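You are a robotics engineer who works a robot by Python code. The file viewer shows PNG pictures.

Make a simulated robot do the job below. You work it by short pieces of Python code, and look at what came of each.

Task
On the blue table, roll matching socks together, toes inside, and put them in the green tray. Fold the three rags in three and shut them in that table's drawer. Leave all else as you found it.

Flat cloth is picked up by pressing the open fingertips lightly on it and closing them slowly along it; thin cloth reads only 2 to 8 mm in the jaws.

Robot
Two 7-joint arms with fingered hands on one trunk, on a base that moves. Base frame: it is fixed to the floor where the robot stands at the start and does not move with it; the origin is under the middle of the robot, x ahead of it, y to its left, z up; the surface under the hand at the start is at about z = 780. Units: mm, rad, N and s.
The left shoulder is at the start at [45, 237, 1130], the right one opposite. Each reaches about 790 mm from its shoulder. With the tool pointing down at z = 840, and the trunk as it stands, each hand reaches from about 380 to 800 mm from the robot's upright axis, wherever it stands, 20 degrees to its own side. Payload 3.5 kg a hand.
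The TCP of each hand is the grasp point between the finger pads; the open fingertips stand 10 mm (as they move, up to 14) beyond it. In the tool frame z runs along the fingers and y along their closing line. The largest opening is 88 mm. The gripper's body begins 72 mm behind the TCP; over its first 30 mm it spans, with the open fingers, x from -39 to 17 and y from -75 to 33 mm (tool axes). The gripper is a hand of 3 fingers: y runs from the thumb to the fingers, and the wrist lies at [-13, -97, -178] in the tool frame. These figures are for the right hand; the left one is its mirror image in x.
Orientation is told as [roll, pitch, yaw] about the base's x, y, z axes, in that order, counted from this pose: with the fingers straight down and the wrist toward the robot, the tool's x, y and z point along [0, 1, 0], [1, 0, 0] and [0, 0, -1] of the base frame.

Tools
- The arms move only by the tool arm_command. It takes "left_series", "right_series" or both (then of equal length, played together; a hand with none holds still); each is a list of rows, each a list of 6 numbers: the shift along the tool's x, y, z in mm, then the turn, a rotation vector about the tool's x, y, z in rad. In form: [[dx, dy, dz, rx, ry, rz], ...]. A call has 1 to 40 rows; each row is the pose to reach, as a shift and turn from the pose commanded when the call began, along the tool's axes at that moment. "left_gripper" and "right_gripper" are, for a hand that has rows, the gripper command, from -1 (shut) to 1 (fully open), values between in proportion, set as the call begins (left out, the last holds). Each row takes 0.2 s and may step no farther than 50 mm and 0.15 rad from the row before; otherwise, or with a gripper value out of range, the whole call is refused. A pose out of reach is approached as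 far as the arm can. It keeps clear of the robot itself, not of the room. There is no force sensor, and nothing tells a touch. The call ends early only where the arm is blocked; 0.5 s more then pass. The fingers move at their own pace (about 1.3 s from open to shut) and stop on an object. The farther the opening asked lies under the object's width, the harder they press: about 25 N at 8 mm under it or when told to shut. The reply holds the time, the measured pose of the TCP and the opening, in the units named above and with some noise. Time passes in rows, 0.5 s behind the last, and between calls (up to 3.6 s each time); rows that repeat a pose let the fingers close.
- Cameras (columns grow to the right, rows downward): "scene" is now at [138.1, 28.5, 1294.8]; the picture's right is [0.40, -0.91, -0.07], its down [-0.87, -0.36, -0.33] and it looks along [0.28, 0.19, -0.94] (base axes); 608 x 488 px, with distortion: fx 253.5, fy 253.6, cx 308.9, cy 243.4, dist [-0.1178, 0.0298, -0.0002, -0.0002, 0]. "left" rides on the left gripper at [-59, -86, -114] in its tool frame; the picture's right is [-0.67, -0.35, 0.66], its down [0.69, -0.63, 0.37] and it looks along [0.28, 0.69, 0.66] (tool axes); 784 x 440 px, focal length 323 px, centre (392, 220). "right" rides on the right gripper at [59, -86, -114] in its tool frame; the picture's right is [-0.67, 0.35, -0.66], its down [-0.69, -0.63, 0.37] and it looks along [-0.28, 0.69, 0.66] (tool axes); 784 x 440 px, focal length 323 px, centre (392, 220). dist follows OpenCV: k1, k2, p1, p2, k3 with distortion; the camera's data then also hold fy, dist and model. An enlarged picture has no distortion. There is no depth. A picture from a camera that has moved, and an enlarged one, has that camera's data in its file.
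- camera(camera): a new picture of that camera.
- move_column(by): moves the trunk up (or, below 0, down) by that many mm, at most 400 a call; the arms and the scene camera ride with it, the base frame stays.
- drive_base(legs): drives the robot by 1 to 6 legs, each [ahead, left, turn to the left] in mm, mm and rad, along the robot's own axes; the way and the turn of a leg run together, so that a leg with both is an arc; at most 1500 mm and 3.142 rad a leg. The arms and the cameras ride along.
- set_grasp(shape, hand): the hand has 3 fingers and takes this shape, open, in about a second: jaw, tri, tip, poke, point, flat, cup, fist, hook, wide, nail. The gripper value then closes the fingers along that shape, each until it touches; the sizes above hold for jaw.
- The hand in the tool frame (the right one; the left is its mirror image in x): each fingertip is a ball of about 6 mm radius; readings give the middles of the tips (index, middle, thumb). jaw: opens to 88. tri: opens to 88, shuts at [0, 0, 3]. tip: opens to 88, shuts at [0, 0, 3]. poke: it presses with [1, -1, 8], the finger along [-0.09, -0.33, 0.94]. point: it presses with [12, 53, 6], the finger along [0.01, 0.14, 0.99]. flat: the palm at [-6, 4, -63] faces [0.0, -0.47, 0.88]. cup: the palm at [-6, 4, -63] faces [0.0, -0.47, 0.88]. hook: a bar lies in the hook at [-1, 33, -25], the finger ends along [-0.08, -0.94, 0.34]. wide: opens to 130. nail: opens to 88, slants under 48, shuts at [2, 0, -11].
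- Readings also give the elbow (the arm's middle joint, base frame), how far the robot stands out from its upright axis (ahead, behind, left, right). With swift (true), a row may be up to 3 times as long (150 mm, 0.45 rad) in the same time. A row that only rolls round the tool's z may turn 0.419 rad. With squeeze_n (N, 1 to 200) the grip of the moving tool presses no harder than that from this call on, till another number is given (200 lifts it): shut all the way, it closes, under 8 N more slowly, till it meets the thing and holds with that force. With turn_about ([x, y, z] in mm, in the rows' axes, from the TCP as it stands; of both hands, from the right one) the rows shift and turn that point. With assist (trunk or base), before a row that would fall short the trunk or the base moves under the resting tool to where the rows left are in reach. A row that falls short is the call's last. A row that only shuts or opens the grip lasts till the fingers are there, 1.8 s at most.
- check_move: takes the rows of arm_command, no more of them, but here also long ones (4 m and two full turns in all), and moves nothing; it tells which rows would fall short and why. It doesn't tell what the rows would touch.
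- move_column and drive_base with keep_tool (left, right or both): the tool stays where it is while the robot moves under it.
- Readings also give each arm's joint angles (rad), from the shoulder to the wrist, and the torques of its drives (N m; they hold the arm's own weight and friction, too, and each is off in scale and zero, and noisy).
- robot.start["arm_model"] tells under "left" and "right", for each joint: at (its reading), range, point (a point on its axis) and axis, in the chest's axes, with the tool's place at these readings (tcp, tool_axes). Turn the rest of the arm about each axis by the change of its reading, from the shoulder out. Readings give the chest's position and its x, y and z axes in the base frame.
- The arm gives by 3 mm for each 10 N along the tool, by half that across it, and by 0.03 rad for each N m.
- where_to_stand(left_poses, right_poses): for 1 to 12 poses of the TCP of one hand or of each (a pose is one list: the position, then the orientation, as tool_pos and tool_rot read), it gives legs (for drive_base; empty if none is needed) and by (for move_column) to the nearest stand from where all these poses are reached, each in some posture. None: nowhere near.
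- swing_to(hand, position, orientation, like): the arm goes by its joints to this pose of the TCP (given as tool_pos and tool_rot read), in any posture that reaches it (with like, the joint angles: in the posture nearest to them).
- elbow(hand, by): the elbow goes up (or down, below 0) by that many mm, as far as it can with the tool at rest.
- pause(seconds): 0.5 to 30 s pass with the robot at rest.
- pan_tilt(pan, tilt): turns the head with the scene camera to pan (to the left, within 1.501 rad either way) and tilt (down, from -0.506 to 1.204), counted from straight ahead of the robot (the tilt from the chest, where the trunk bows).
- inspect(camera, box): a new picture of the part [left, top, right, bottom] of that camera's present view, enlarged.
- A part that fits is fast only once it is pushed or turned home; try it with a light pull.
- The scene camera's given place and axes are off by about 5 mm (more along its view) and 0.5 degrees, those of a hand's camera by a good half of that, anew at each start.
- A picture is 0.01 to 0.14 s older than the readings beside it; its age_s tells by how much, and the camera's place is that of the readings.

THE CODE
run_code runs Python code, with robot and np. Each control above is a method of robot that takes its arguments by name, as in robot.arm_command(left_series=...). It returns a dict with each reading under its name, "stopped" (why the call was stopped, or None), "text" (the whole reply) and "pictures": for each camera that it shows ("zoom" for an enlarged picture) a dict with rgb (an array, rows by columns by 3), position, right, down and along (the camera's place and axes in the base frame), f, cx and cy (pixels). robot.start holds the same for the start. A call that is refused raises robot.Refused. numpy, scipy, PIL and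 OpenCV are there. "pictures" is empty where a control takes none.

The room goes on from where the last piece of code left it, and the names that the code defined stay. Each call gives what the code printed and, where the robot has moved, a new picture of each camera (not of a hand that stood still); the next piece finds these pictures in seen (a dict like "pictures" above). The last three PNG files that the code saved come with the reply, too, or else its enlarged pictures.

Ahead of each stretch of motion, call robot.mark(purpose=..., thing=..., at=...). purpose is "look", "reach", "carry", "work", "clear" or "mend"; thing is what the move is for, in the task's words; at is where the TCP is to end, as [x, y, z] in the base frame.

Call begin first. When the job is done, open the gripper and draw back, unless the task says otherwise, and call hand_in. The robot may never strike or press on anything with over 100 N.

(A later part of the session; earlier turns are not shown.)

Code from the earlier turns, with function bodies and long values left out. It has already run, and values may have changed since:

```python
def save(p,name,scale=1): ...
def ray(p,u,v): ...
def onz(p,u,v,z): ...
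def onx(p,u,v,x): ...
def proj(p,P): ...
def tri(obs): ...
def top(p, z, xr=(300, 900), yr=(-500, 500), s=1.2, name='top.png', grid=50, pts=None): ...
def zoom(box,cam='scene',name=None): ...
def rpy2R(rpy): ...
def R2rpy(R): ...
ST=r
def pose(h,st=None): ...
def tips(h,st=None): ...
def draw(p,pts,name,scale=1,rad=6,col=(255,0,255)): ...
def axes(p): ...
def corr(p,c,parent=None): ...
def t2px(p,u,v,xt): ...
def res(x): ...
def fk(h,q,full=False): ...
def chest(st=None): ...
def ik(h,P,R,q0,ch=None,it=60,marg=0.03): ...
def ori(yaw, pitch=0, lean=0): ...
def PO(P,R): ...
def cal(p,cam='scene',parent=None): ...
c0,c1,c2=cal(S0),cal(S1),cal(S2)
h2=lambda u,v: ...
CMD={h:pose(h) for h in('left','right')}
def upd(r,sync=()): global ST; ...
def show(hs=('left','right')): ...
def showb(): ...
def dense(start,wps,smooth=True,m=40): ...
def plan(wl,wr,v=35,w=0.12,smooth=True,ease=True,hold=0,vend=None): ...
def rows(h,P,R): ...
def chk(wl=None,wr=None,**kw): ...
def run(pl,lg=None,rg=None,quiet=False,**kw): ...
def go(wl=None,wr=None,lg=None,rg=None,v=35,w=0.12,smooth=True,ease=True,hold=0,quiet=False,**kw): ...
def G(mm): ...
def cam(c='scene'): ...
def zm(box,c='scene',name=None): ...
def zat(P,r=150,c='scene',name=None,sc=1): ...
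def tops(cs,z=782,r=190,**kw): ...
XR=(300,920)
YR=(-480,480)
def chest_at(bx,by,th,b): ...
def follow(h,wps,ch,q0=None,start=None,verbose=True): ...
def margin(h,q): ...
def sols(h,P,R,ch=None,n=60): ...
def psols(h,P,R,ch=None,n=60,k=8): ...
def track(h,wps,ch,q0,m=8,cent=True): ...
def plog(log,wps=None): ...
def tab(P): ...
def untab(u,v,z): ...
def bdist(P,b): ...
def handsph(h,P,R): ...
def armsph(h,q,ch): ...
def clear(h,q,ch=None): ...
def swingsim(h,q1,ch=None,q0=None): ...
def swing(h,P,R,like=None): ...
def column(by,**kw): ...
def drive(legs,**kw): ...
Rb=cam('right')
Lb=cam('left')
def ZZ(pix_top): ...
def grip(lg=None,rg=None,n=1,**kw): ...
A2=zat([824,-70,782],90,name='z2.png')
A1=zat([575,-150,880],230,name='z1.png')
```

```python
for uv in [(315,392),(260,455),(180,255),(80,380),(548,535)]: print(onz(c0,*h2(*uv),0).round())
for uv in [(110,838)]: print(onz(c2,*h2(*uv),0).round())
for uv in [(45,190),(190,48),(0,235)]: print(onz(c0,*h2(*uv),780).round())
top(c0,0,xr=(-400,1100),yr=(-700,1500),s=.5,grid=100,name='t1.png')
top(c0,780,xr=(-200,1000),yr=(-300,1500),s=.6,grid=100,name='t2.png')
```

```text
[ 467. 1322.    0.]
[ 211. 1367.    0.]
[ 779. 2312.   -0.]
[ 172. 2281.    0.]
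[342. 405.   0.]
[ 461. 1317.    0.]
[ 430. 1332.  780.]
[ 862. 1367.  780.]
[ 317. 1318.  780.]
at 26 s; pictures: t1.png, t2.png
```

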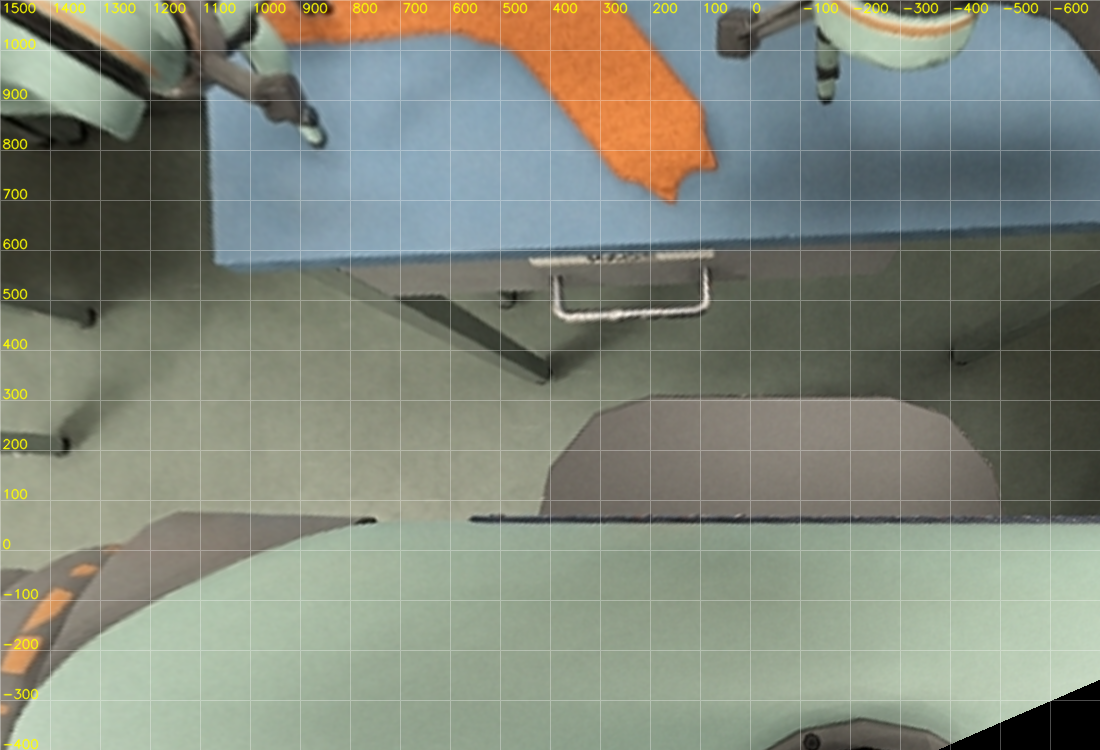

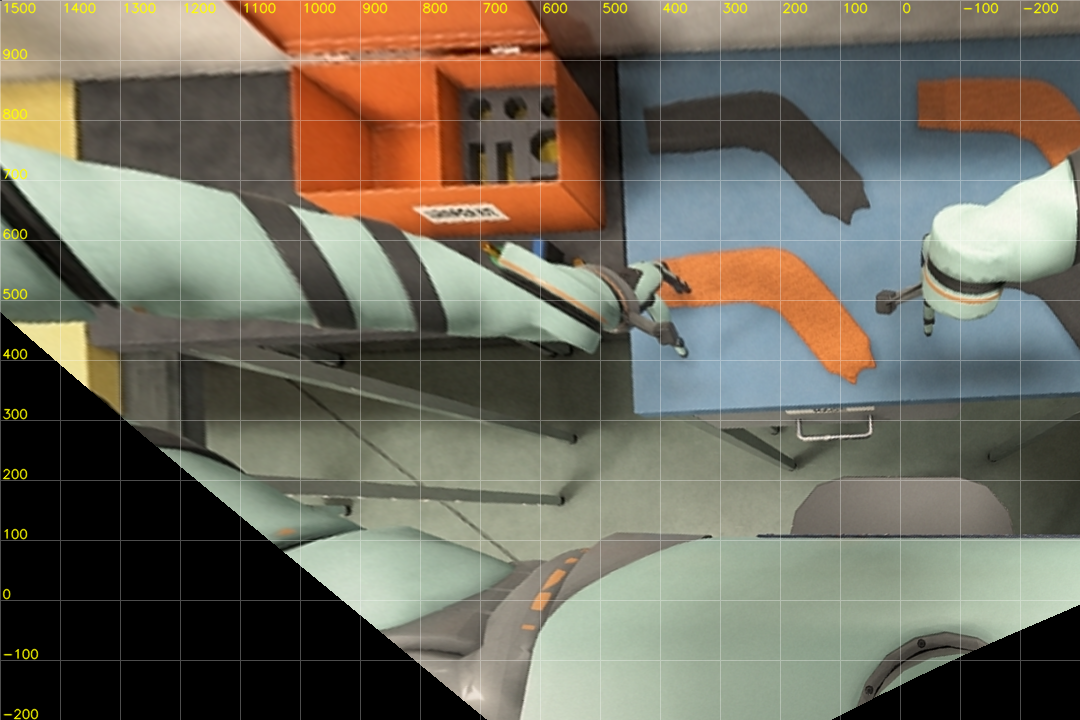

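```python
def leg_to(x,y,th,frm=None):
    x0,y0,t0=frm or ST['robot x, y, heading']; d=th-t0; m=t0+d/2; k=1 if abs(d)<1e-4 else (d/2)/np.sin(d/2)
    return [k*((x-x0)*np.cos(m)+(y-y0)*np.sin(m)),k*(-(x-x0)*np.sin(m)+(y-y0)*np.cos(m)),d]
robot.mark(purpose="carry",thing="far orange sock to its mate",at=[505,320,970])
drive([leg_to(-50,250,-0.1)])
column(60)
raw=tops([(480,230)],r=230,xr=XR,yr=YR,s=1.3,name='top.png')
```

```text
base [-53.5, 247.0, -0.093] chest [31.5, 240.3, 982.6] 21.4 travel [-78.0, 376.0] out [580.0, 240.0, 460.0, 560.0] head [0.099, 0.45] t 28.1
left [501.9 325.5 910.8] rpy [0. 0. 9.] err [0. 0. 0.] [0. 0. 0.] gap 0.0 elbow [361.0, 609.0, 1088.0] q [ 2.11  1.16 -1.33  2.13  1.93 -1.98  2.32]
right [409.7  39.6 911.2] rpy [-0.  0. 44.] err [0. 0. 0.] [0. 0. 0.] gap 0.0 elbow [185.0, -270.0, 1042.0] q [ 1.64  1.56 -0.85  2.27  2.07 -1.29  0.7 ]
base [-53.5, 246.8, -0.093] chest [0.9, 242.4, 1054.2] 15.2 travel [-138.0, 316.0] out [580.0, 240.0, 450.0, 550.0] head [0.099, 0.45] t 29.4
left [503.6 324.8 968.7] rpy [0. 0. 9.] err [0. 0. 0.] [0. 0. 0.] gap 0.0 elbow [331.0, 601.0, 1174.9] q [ 2.07  1.11 -1.49  2.02  1.81 -1.77  2.19]
right [411.   38.6 968.9] rpy [ 0.  0. 44.] err [0. 0. 0.] [0. 0. 0.] gap 0.0 elbow [176.0, -262.0, 1094.0] q [ 1.45  1.43 -0.81  2.17  2.01 -1.32  0.65]
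at 30 s; pictures: scene, right, left, top.png
```

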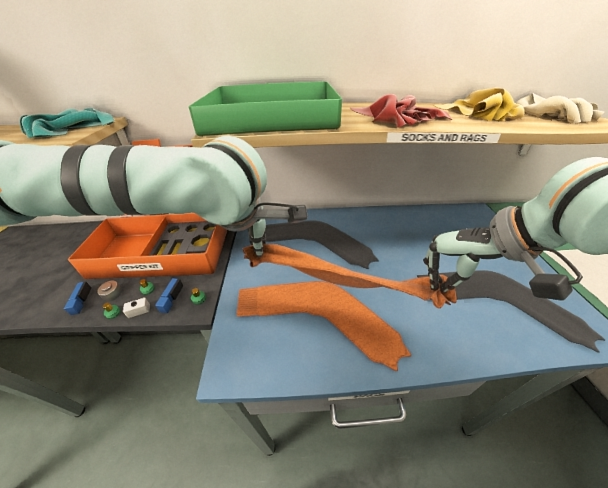

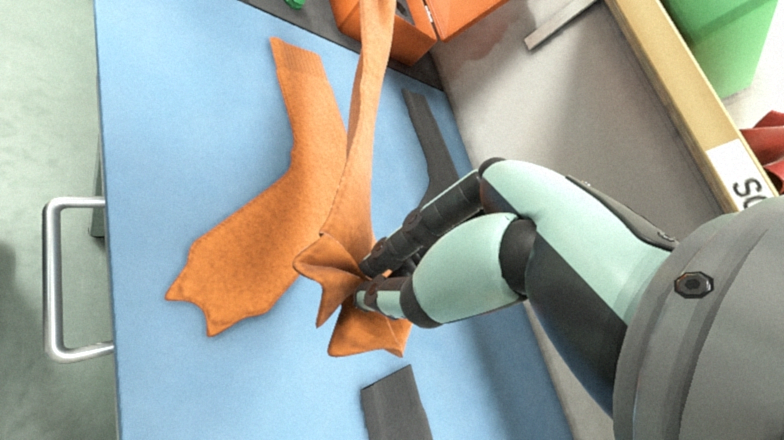

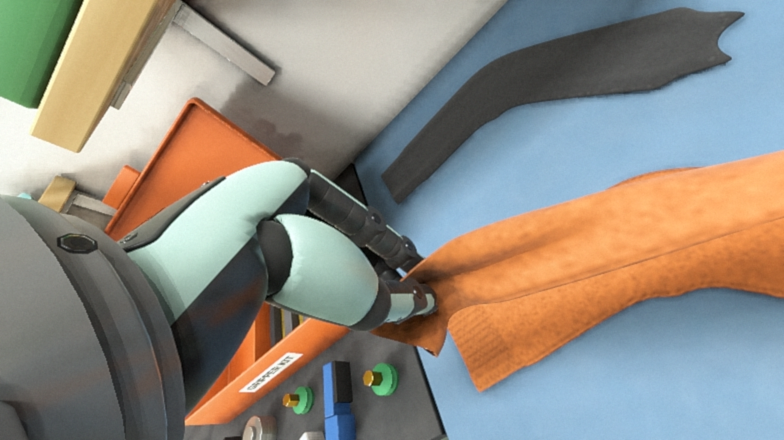

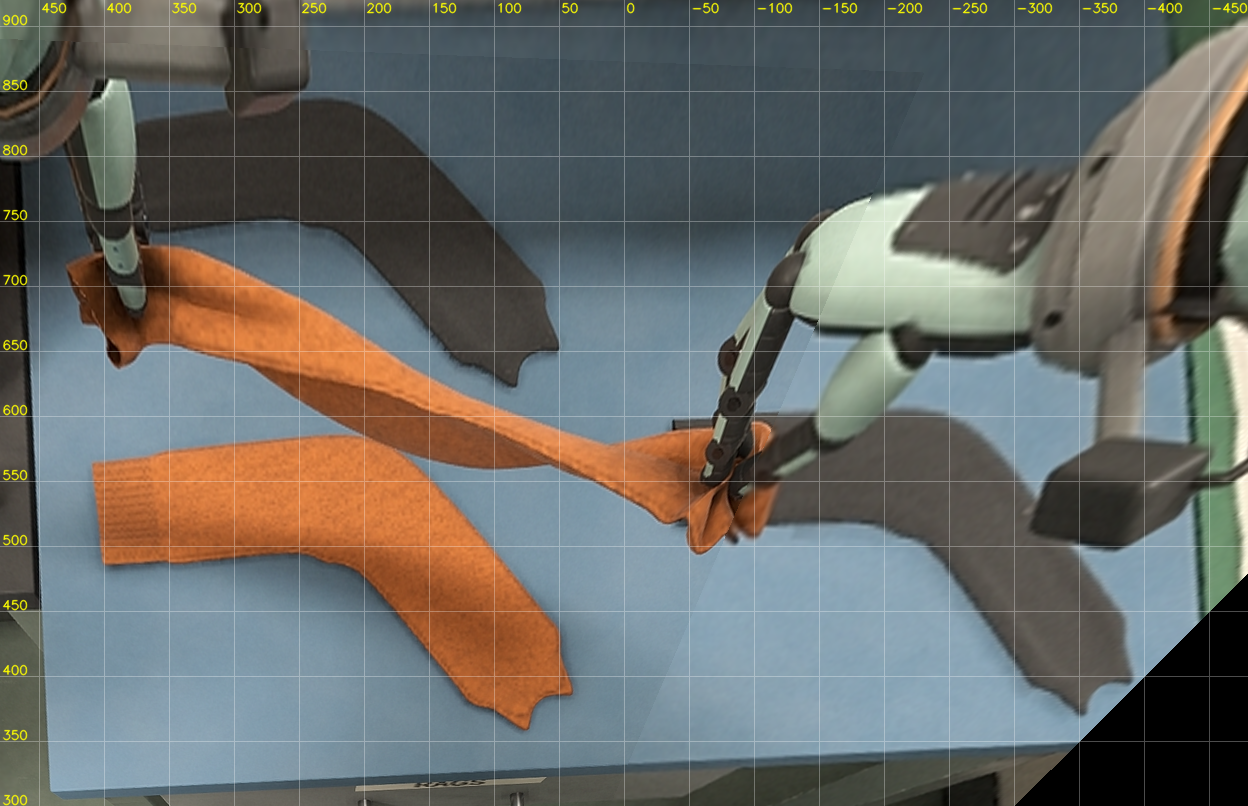

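```python
nn=np.array([.926,-.376,0]); tt=np.array([.376,.926,0])
def layw(PL,PR,yl,yr,prof):
    PL=np.array([*PL,0.]); PR=np.array([*PR,0.]); t=(PL-PR)/np.linalg.norm(PL-PR); n=np.array([t[1],-t[0],0])
    return [(PL+n*o-t*k+[0,0,z],ori(yl)) for o,z,k in prof],[(PR+n*o+t*k+[0,0,z],ori(yr)) for o,z,k in prof]
wl,wr=layw((528,377),(412,94),6,41,[(105,900,4),(105,865,5),(70,838,5),(30,815,4),(0,800,2)])
t=chk(wl,wr,v=25)
if 'short' not in t:
    robot.mark(purpose="carry",thing="lay the orange sock on its mate",at=[412,94,800])
    go(wl,wr,v=25)
    raw=tops([(480,230)],r=230,xr=(300,700),yr=(-50,480),s=2,name='top.png')
```

```text
14 rows: every row is in reach
left fingertips at the last pose, as now bent (base frame): [[530.0, 368.0, 798.0], [528.0, 384.0, 798.0], [515.0, 373.0, 798.0]]
right fingertips at the last pose, as now bent (base frame): [[410.0, 102.0, 799.0], [421.0, 91.0, 799.0], [405.0, 90.0, 799.0]]
left [526.4 374.8 801.1] rpy [-0.  0.  6.] err [-0.8 -0.3  1.1] [-0.007 -0.001  0.   ] gap 0.0 elbow [334.0, 636.0, 1073.0] q [ 1.63  1.13 -1.53  2.01  1.24 -1.47  2.1 ]
right [412.5  95.8 802. ] rpy [-0.  0. 41.] err [-0.3 -0.1  2. ] [-0.003  0.    -0.004] gap 0.0 elbow [213.0, -232.0, 986.0] q [ 1.16  1.12 -1.    2.2   1.32 -1.2   0.91]
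at 34 s; pictures: scene, right, left, top.png
```

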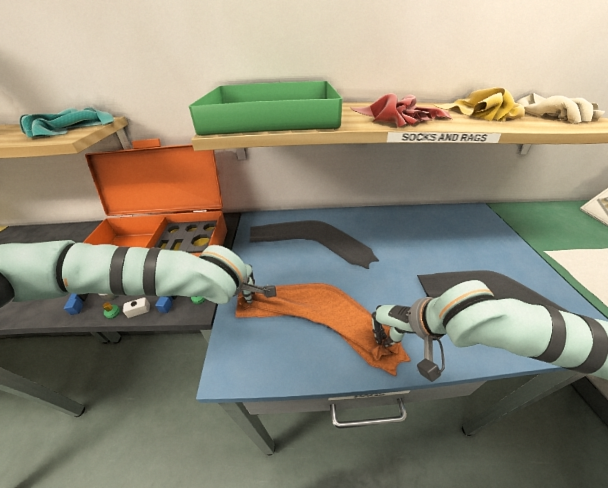

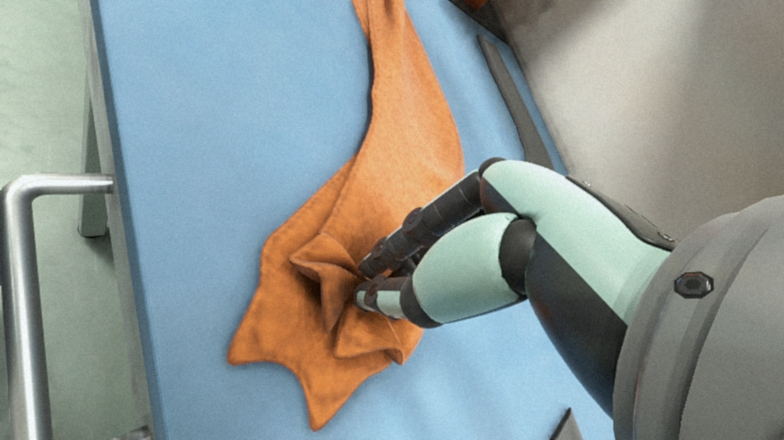

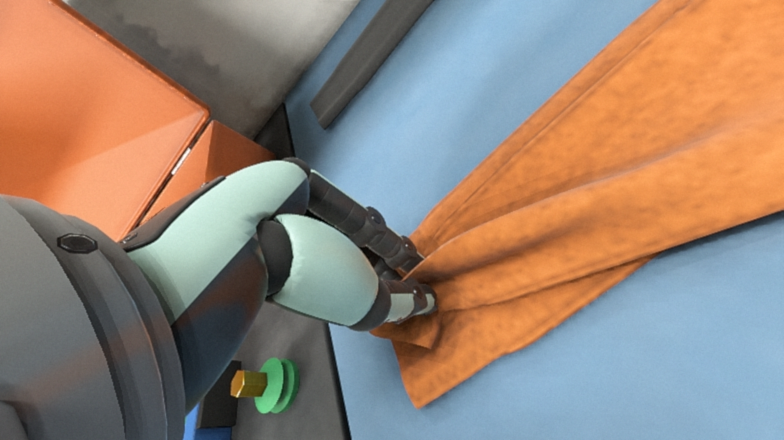

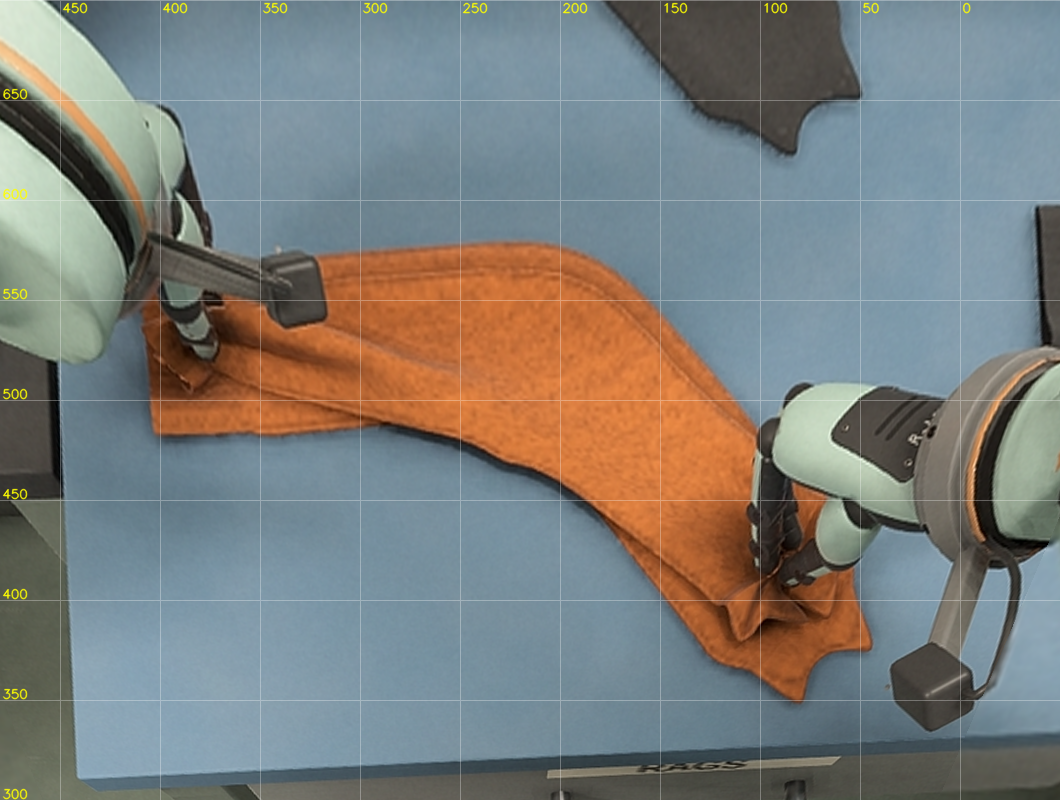

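```python
robot.mark(purpose="clear",thing="orange sock",at=[405,94,795])
go([([526,375,795],None)],[([405,94,795],None)],v=6,quiet=True)
grip(G(52),G(52))
raw=tops([(480,230)],r=230,xr=(300,700),yr=(-50,480),s=2,name='top.png')
```

```text
left [524.9 374.3 796.9] rpy [-0.  0.  6.] err [-1.1 -0.7  1.9] [-0.007 -0.001  0.   ] gap 53.1 elbow [335.0, 636.0, 1070.0] q [ 1.62  1.13 -1.54  2.01  1.23 -1.47  2.11]
right [404.4  93.6 796.9] rpy [-0.  0. 41.] err [-0.6 -0.4  1.9] [-0.003  0.    -0.004] gap 52.1 elbow [208.0, -236.0, 983.9] q [ 1.14  1.13 -1.    2.22  1.29 -1.2   0.92]
dt 1.2
at 36 s; pictures: scene, right, left, top.png
```

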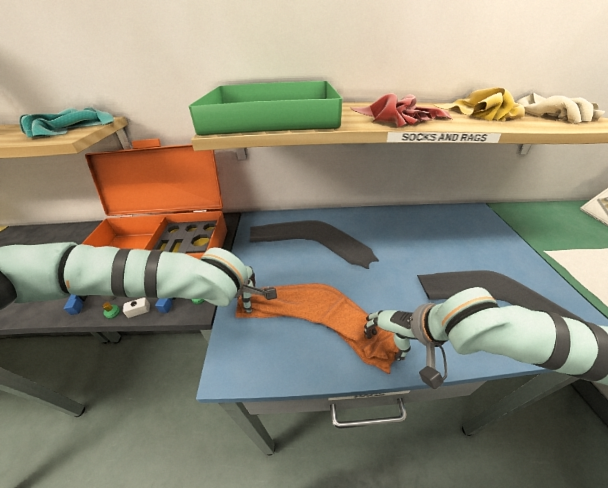

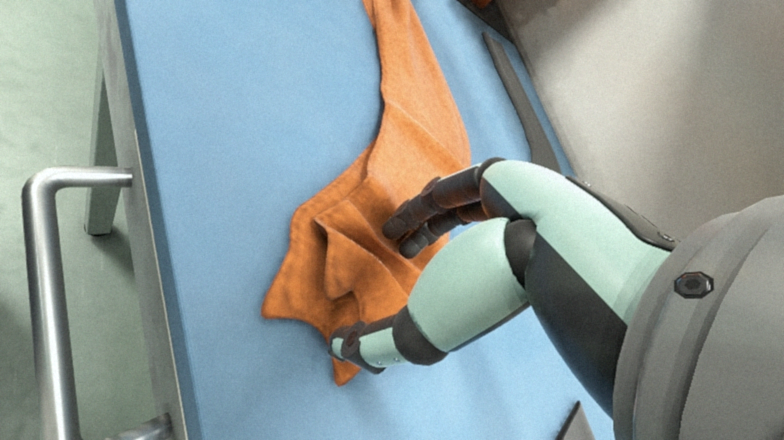

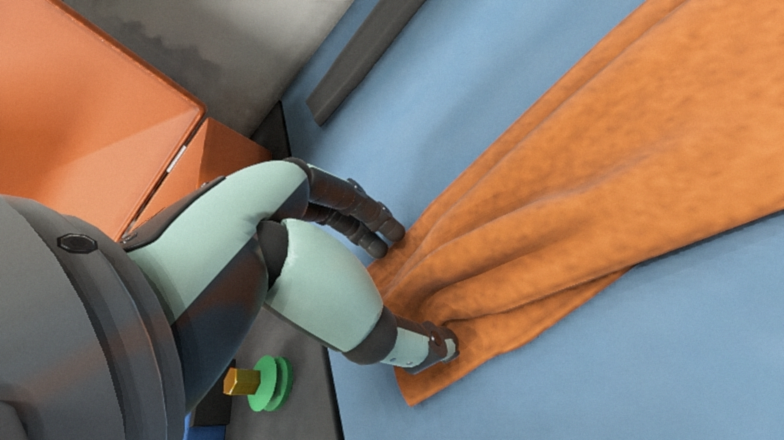

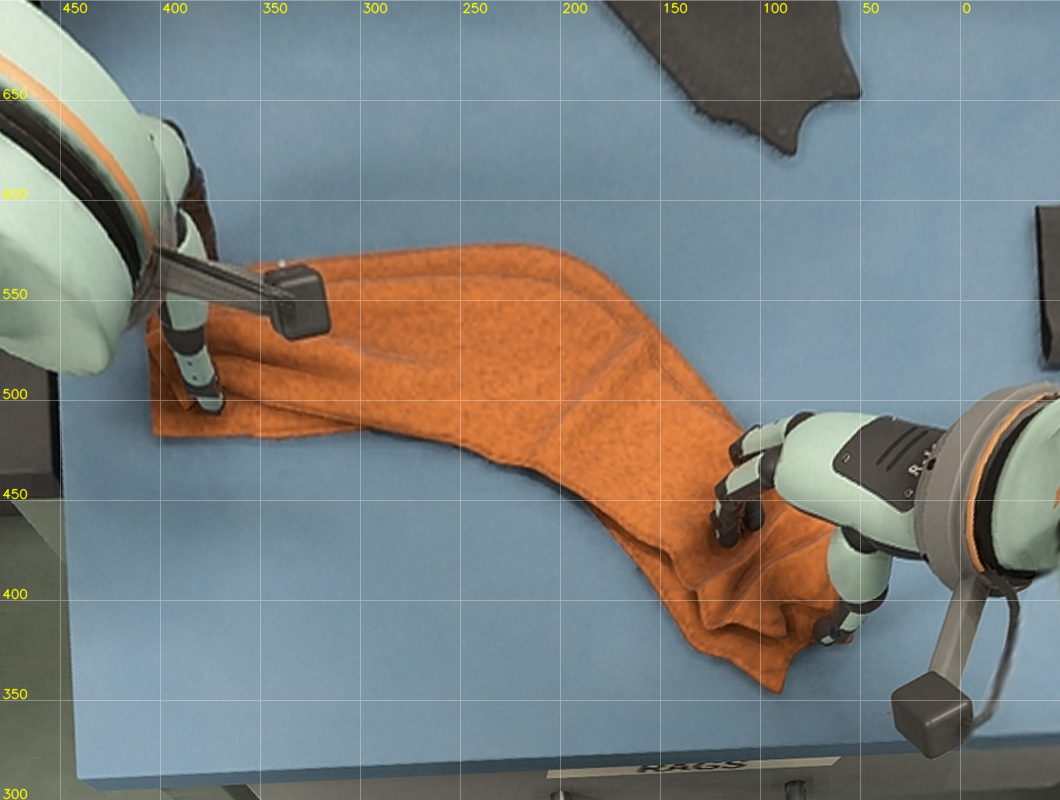

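```python
A1=zat([405,95,785],85,name='z1.png',sc=1.6); A2=zat([405,95,785],70,'right',name='z2.png',sc=1.4); A3=zat([405,95,785],90,'left',name='z3.png',sc=1.4)
print(tips('right'))
```

```text
Traceback (most recent call last):
  File "code30", line 2, in <module>
    A1=zat([405,95,785],85,name='z1.png',sc=1.6); A2=zat([405,95,785],70,'right',name='z2.png',sc=1.4); A3=zat([405,95,785],90,'left',name='z3.png',sc=1.4)
                                                                                                           ~~~^^^^^^^^^^^^^^^^^^^^^^^^^^^^^^^^^^^^^^^^^^^^^
  File "code10", line 89, in zat
    q=zm([max(0,uv[0]-kx),max(0,uv[1]-k),min(W,uv[0]+kx),min(H,uv[1]+k)],c)
  File "code10", line 83, in zm
    par=robot.camera(camera=c)['pictures'][c]; p=cal(zoom(box,c),c,par)
                                                     ~~~~^^^^^^^
  File "code3", line 61, in zoom
    r=robot.inspect(camera=cam,box=[int(b) for b in box]); p=r['pictures']['zoom']
Refused: -9795 is not a number from 0 to 784
at 36 s; pictures: z1.png, z2.png
```

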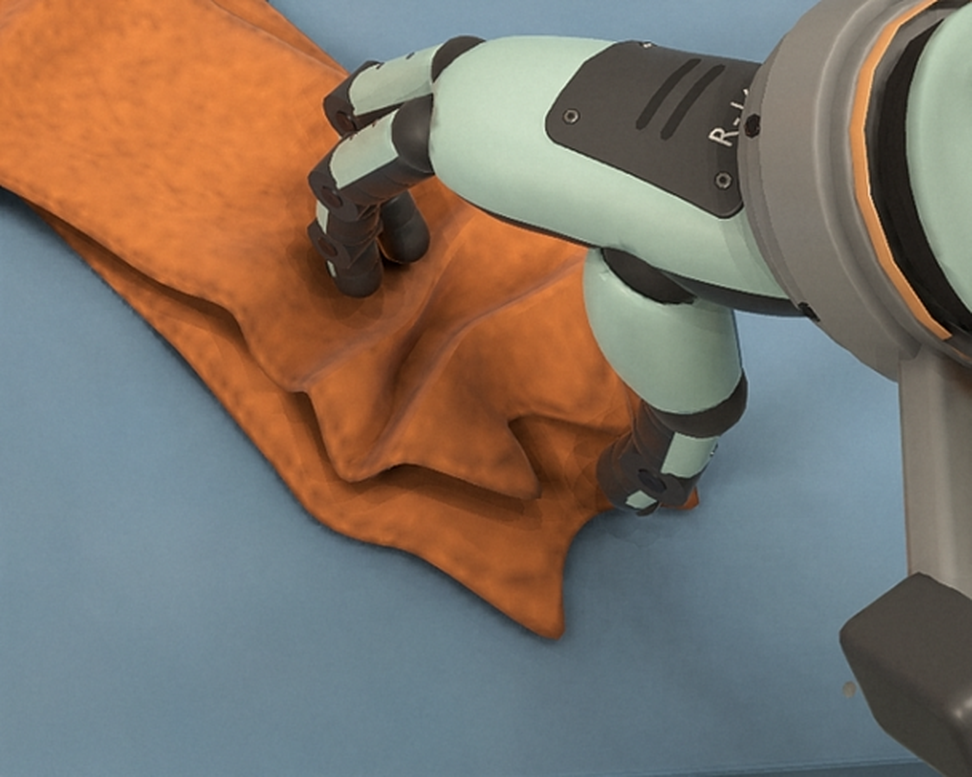

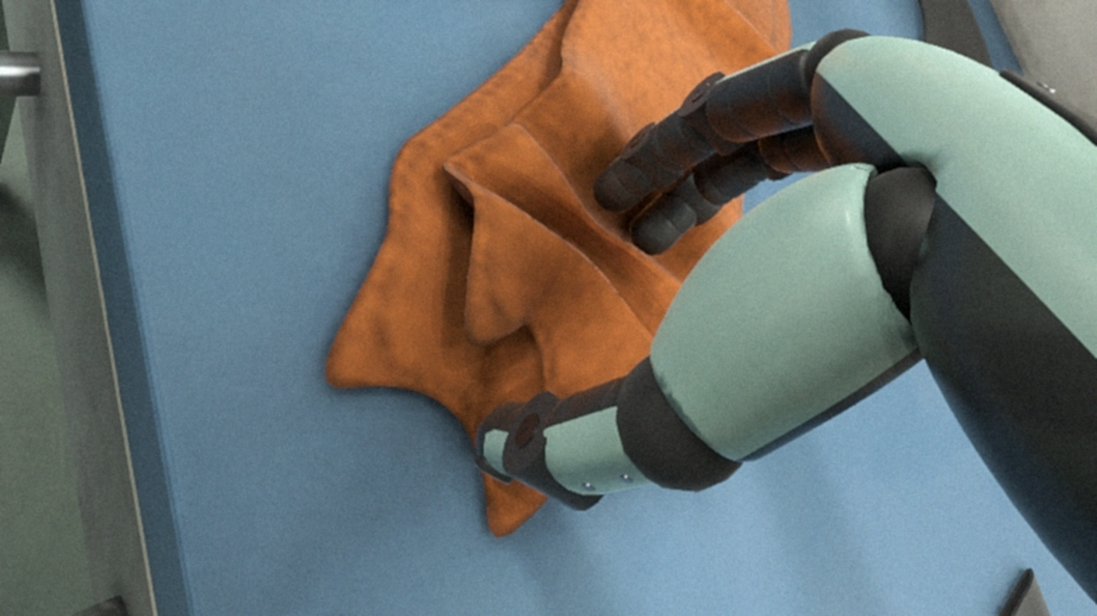

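```python
def hd(a): return np.array([np.cos(np.radians(a)),np.sin(np.radians(a)),0])
def Z(z): return np.array([0,0,float(z)])
F0=np.array([371.,68,0]); f=hd(39)
robot.mark(purpose="work",thing="roll the orange socks: pinch the toes",at=list(F0+f*66+Z(791)))
go(wr=[(F0+f*41+Z(791),ori(40,4))],v=6,quiet=True)
go(wr=[(F0+f*64+Z(791),ori(40,4))],rg=-1,v=6,ease=False,hold=4,squeeze_n=8)
print(ST['right_fingertips'])
A1=zat([420,110,790],85,name='z1.png',sc=1.4); A2=zat([420,110,790],70,'right',name='z2.png',sc=1.2)
```

```text
right [420.2 108.7 794.3] rpy [-0. -4. 40.] err [-0.5  0.4  3.3] [-0.003  0.    -0.002] gap 0.0 elbow [212.0, -227.0, 968.0] q [ 1.11  1.07 -0.99  2.19  1.19 -1.16  0.94]
[[5.3, 4.0, 3.6], [-10.9, 4.3, 4.6], [1.0, -13.3, 3.6]]
at 39 s; pictures: scene, right, z1.png, z2.png
```

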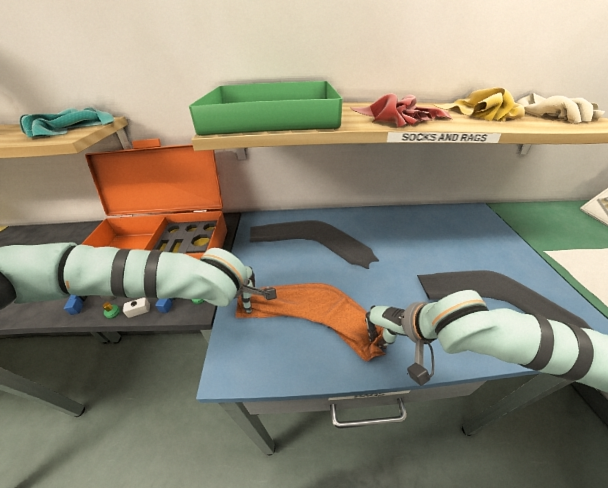

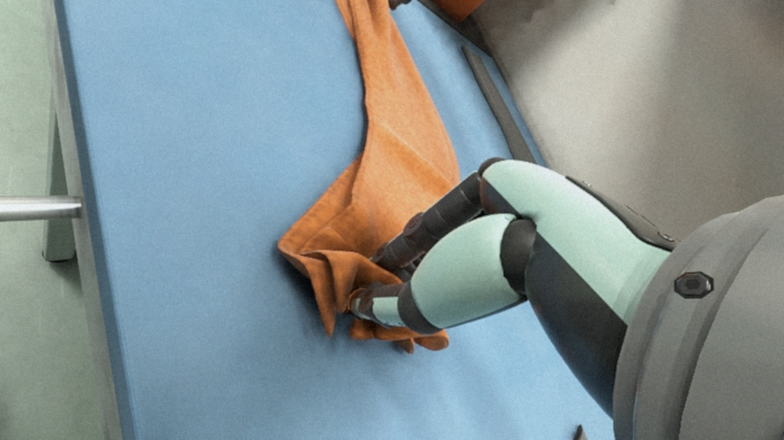

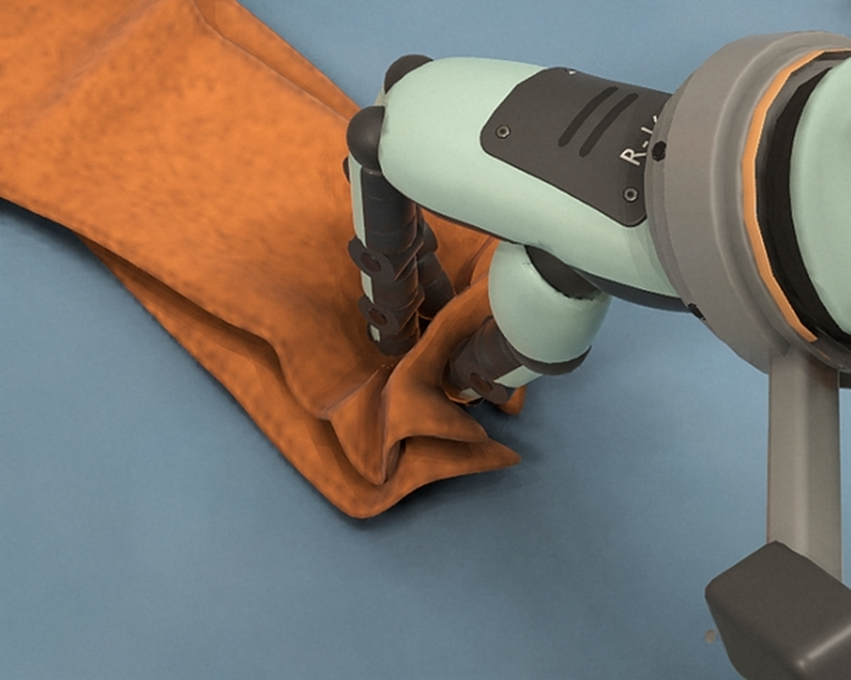

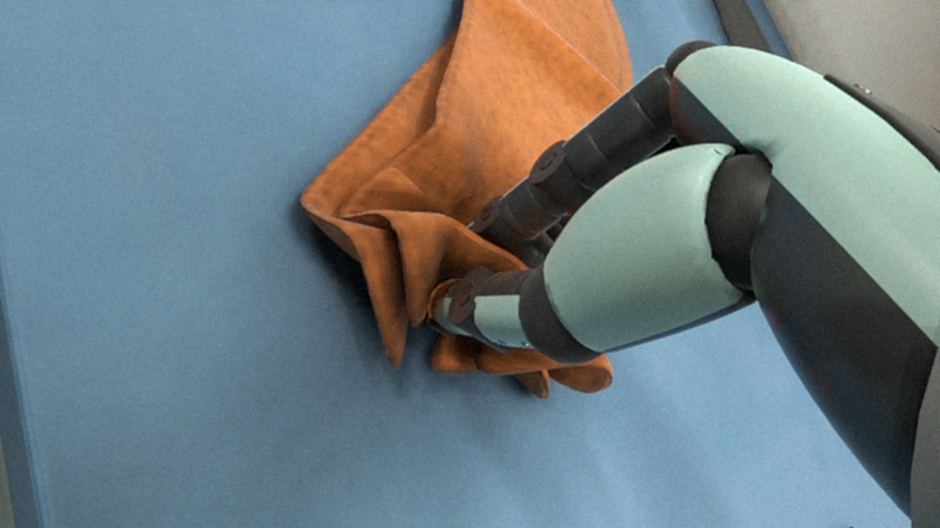

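```python
wr=[(F0+f*68+Z(810),ori(40,-8)),(F0+f*90+Z(824),ori(40,-35)),(F0+f*114+Z(807),ori(40,-60))]
t=chk(wr=wr,v=20)
if 'short' not in t:
    robot.mark(purpose="work",thing="roll the orange socks: turn the toes over",at=list(wr[-1][0]))
    go(wr=wr,v=20)
    A1=zat([450,130,790],95,name='z1.png',sc=1.4); A2=zat([450,130,790],70,'right',name='z2.png',sc=1.2)
```

```text
11 rows: every row is in reach
right fingertips at the last pose, as now bent (base frame): [[455.0, 142.0, 805.0], [463.0, 132.0, 804.0], [451.0, 134.0, 818.0]]
right [459.6 140.5 808.9] rpy [-0. 60. 40.] err [0.  0.8 1.9] [-0.002  0.001  0.002] gap 0.0 elbow [339.0, 5.0, 1042.0] q [ 1.78  0.36 -1.5   0.96  2.49 -2.19  0.93]
at 42 s; pictures: scene, right, z1.png, z2.png
```

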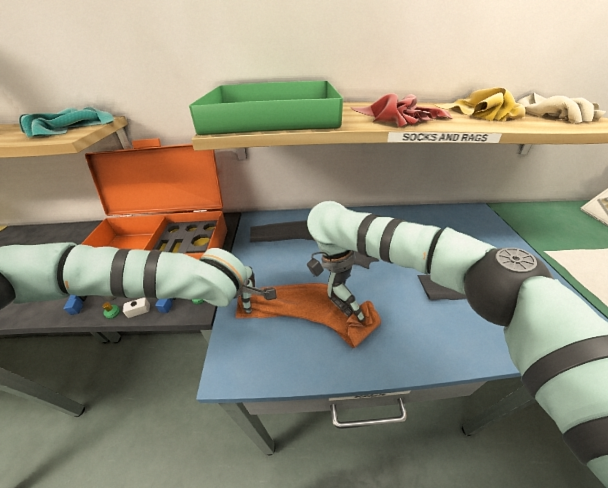

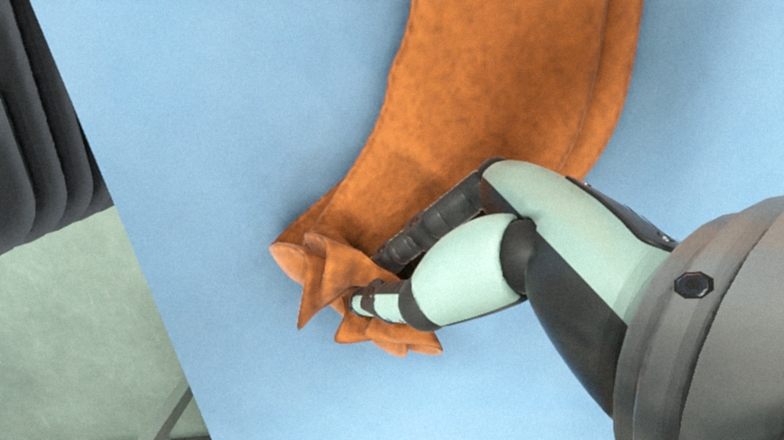

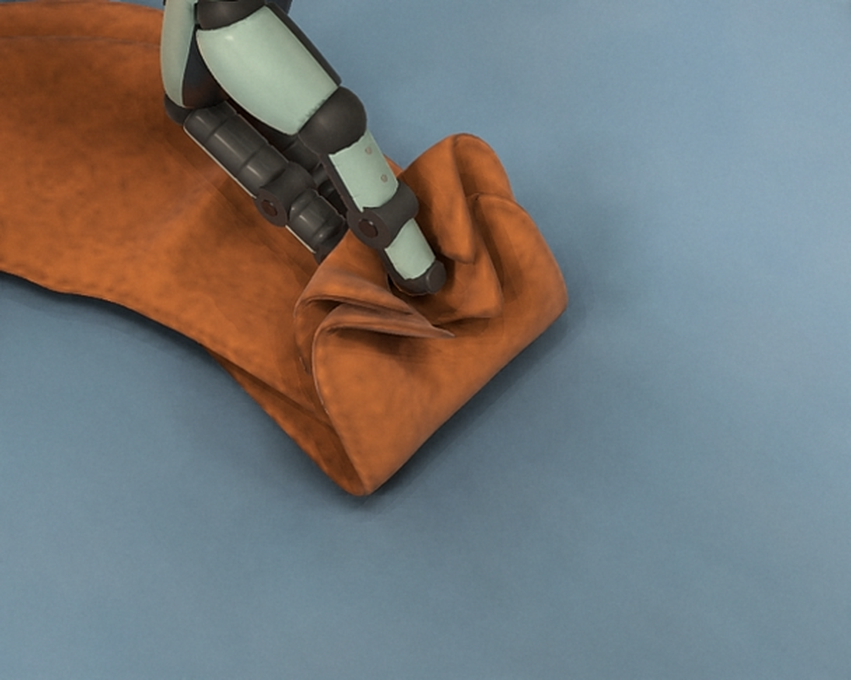

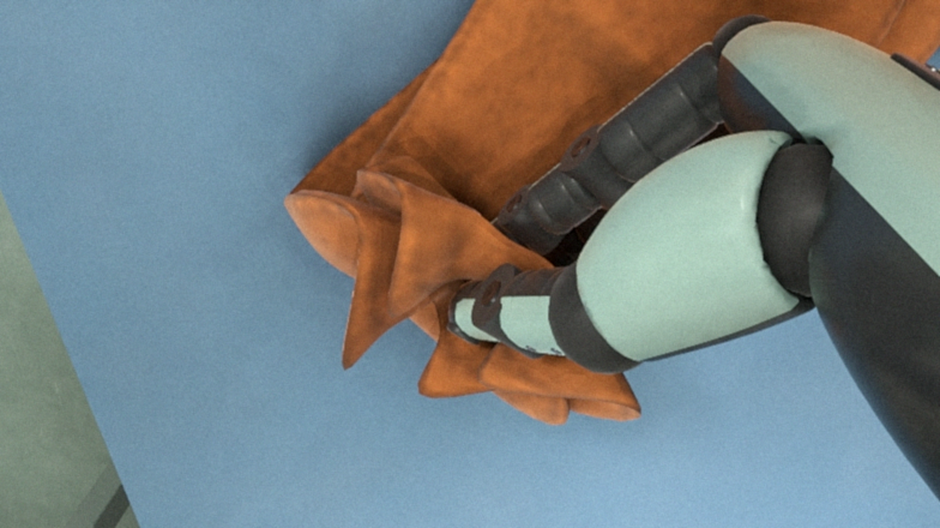

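```python
robot.mark(purpose="work",thing="roll the orange socks: draw the fingers out",at=list(F0+f*150+Z(835)))
go(wr=[(F0+f*116+Z(806),ori(40,-60))],rg=G(16),hold=1,quiet=True)
go(wr=[(F0+f*148+Z(809),ori(40,-58)),(F0+f*160+Z(835),ori(40,-40))],v=14)
A1=zat([450,130,790],95,name='z1.png',sc=1.4); A2=zat([450,130,790],70,'right',name='z2.png',sc=1.2)
raw=tops([(480,200)],z=790,r=200,xr=(330,650),yr=(20,440),s=2.4,grid=25,name='top.png')
```

```text
right [495.5 169.5 836.1] rpy [-0. 40. 40.] err [0.2 0.8 1.1] [-0.005 -0.002  0.001] gap 18.2 elbow [338.0, -28.0, 1060.0] q [ 1.79  0.48 -1.36  1.15  2.21 -1.87  0.84]
at 45 s; pictures: scene, right, z1.png, z2.png, top.png
```

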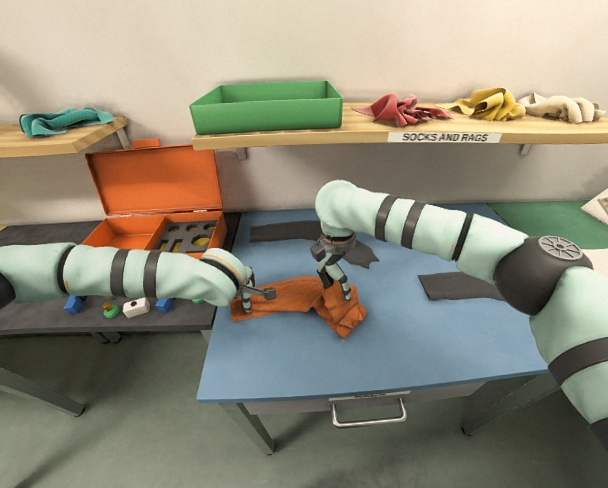

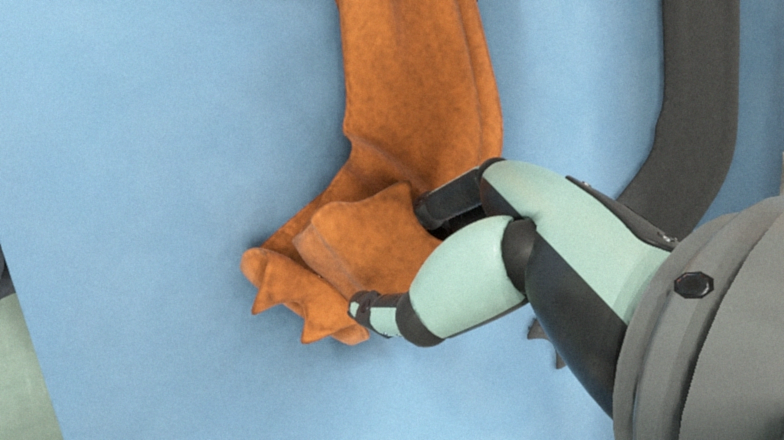

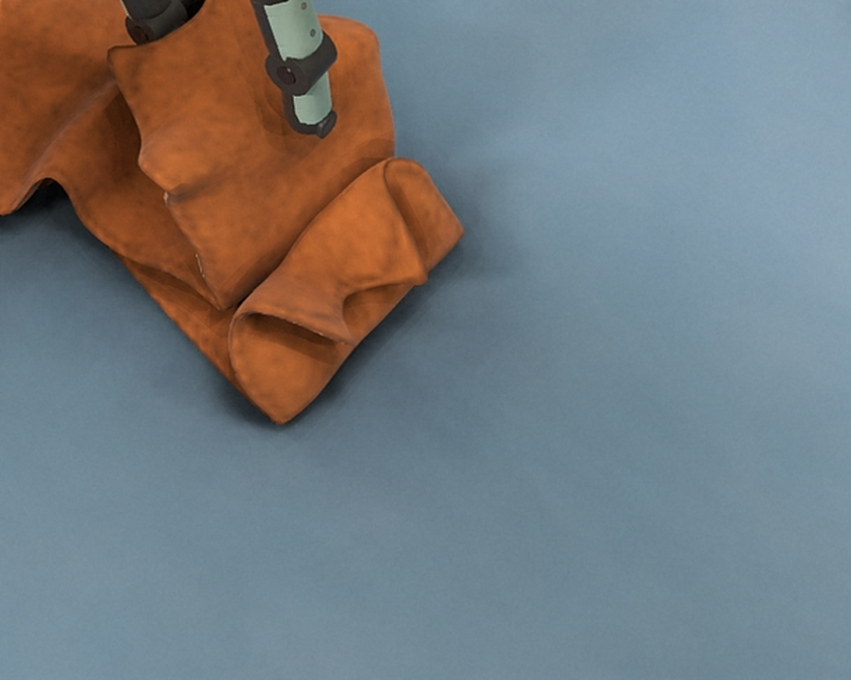

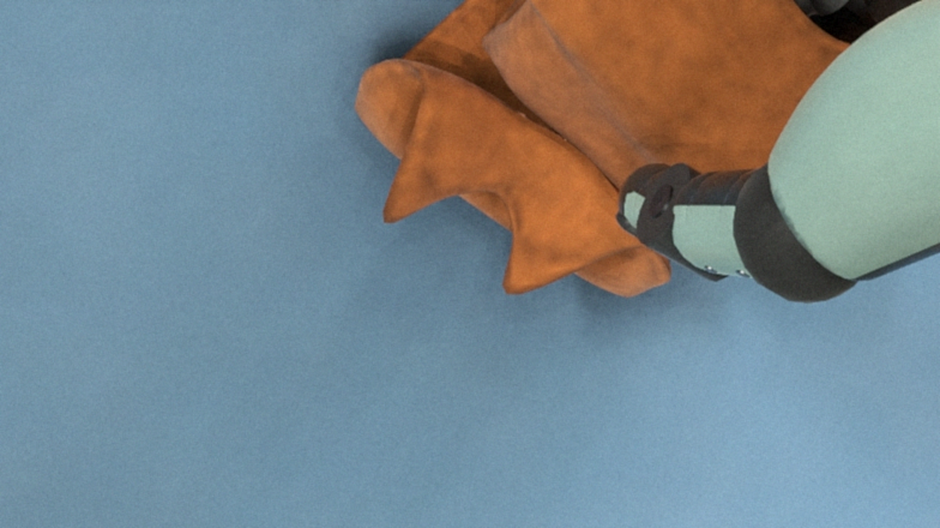

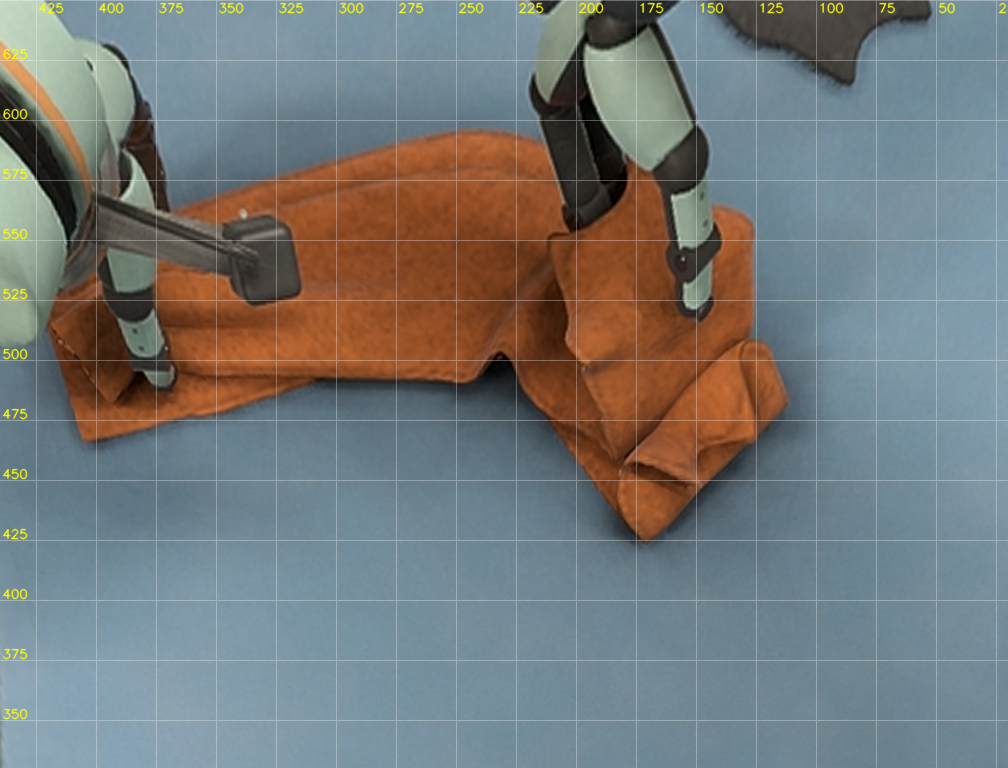

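```python
robot.mark(purpose="work",thing="roll the orange socks: free the fingers",at=list(F0+f*160+Z(850)))
go(wr=[(F0+f*166+Z(836),ori(42,-15)),(F0+f*160+Z(852),ori(45,5))],rg=G(48),v=14)
A1=zat([490,170,790],105,name='z1.png',sc=1.4); A2=zat([480,160,790],80,'right',name='z2.png',sc=1.2)
raw=tops([(480,200)],z=790,r=200,xr=(330,650),yr=(20,440),s=2.4,grid=25,name='top.png')
```

```text
right [494.6 168.7 853.7] rpy [-0. -5. 45.] err [-0.7  0.   1.7] [-0.007  0.001  0.003] gap 46.9 elbow [280.0, -169.0, 1007.0] q [ 1.43  0.89 -1.06  1.88  1.44 -1.15  0.76]
at 47 s; pictures: scene, right, z1.png, z2.png, top.png
```

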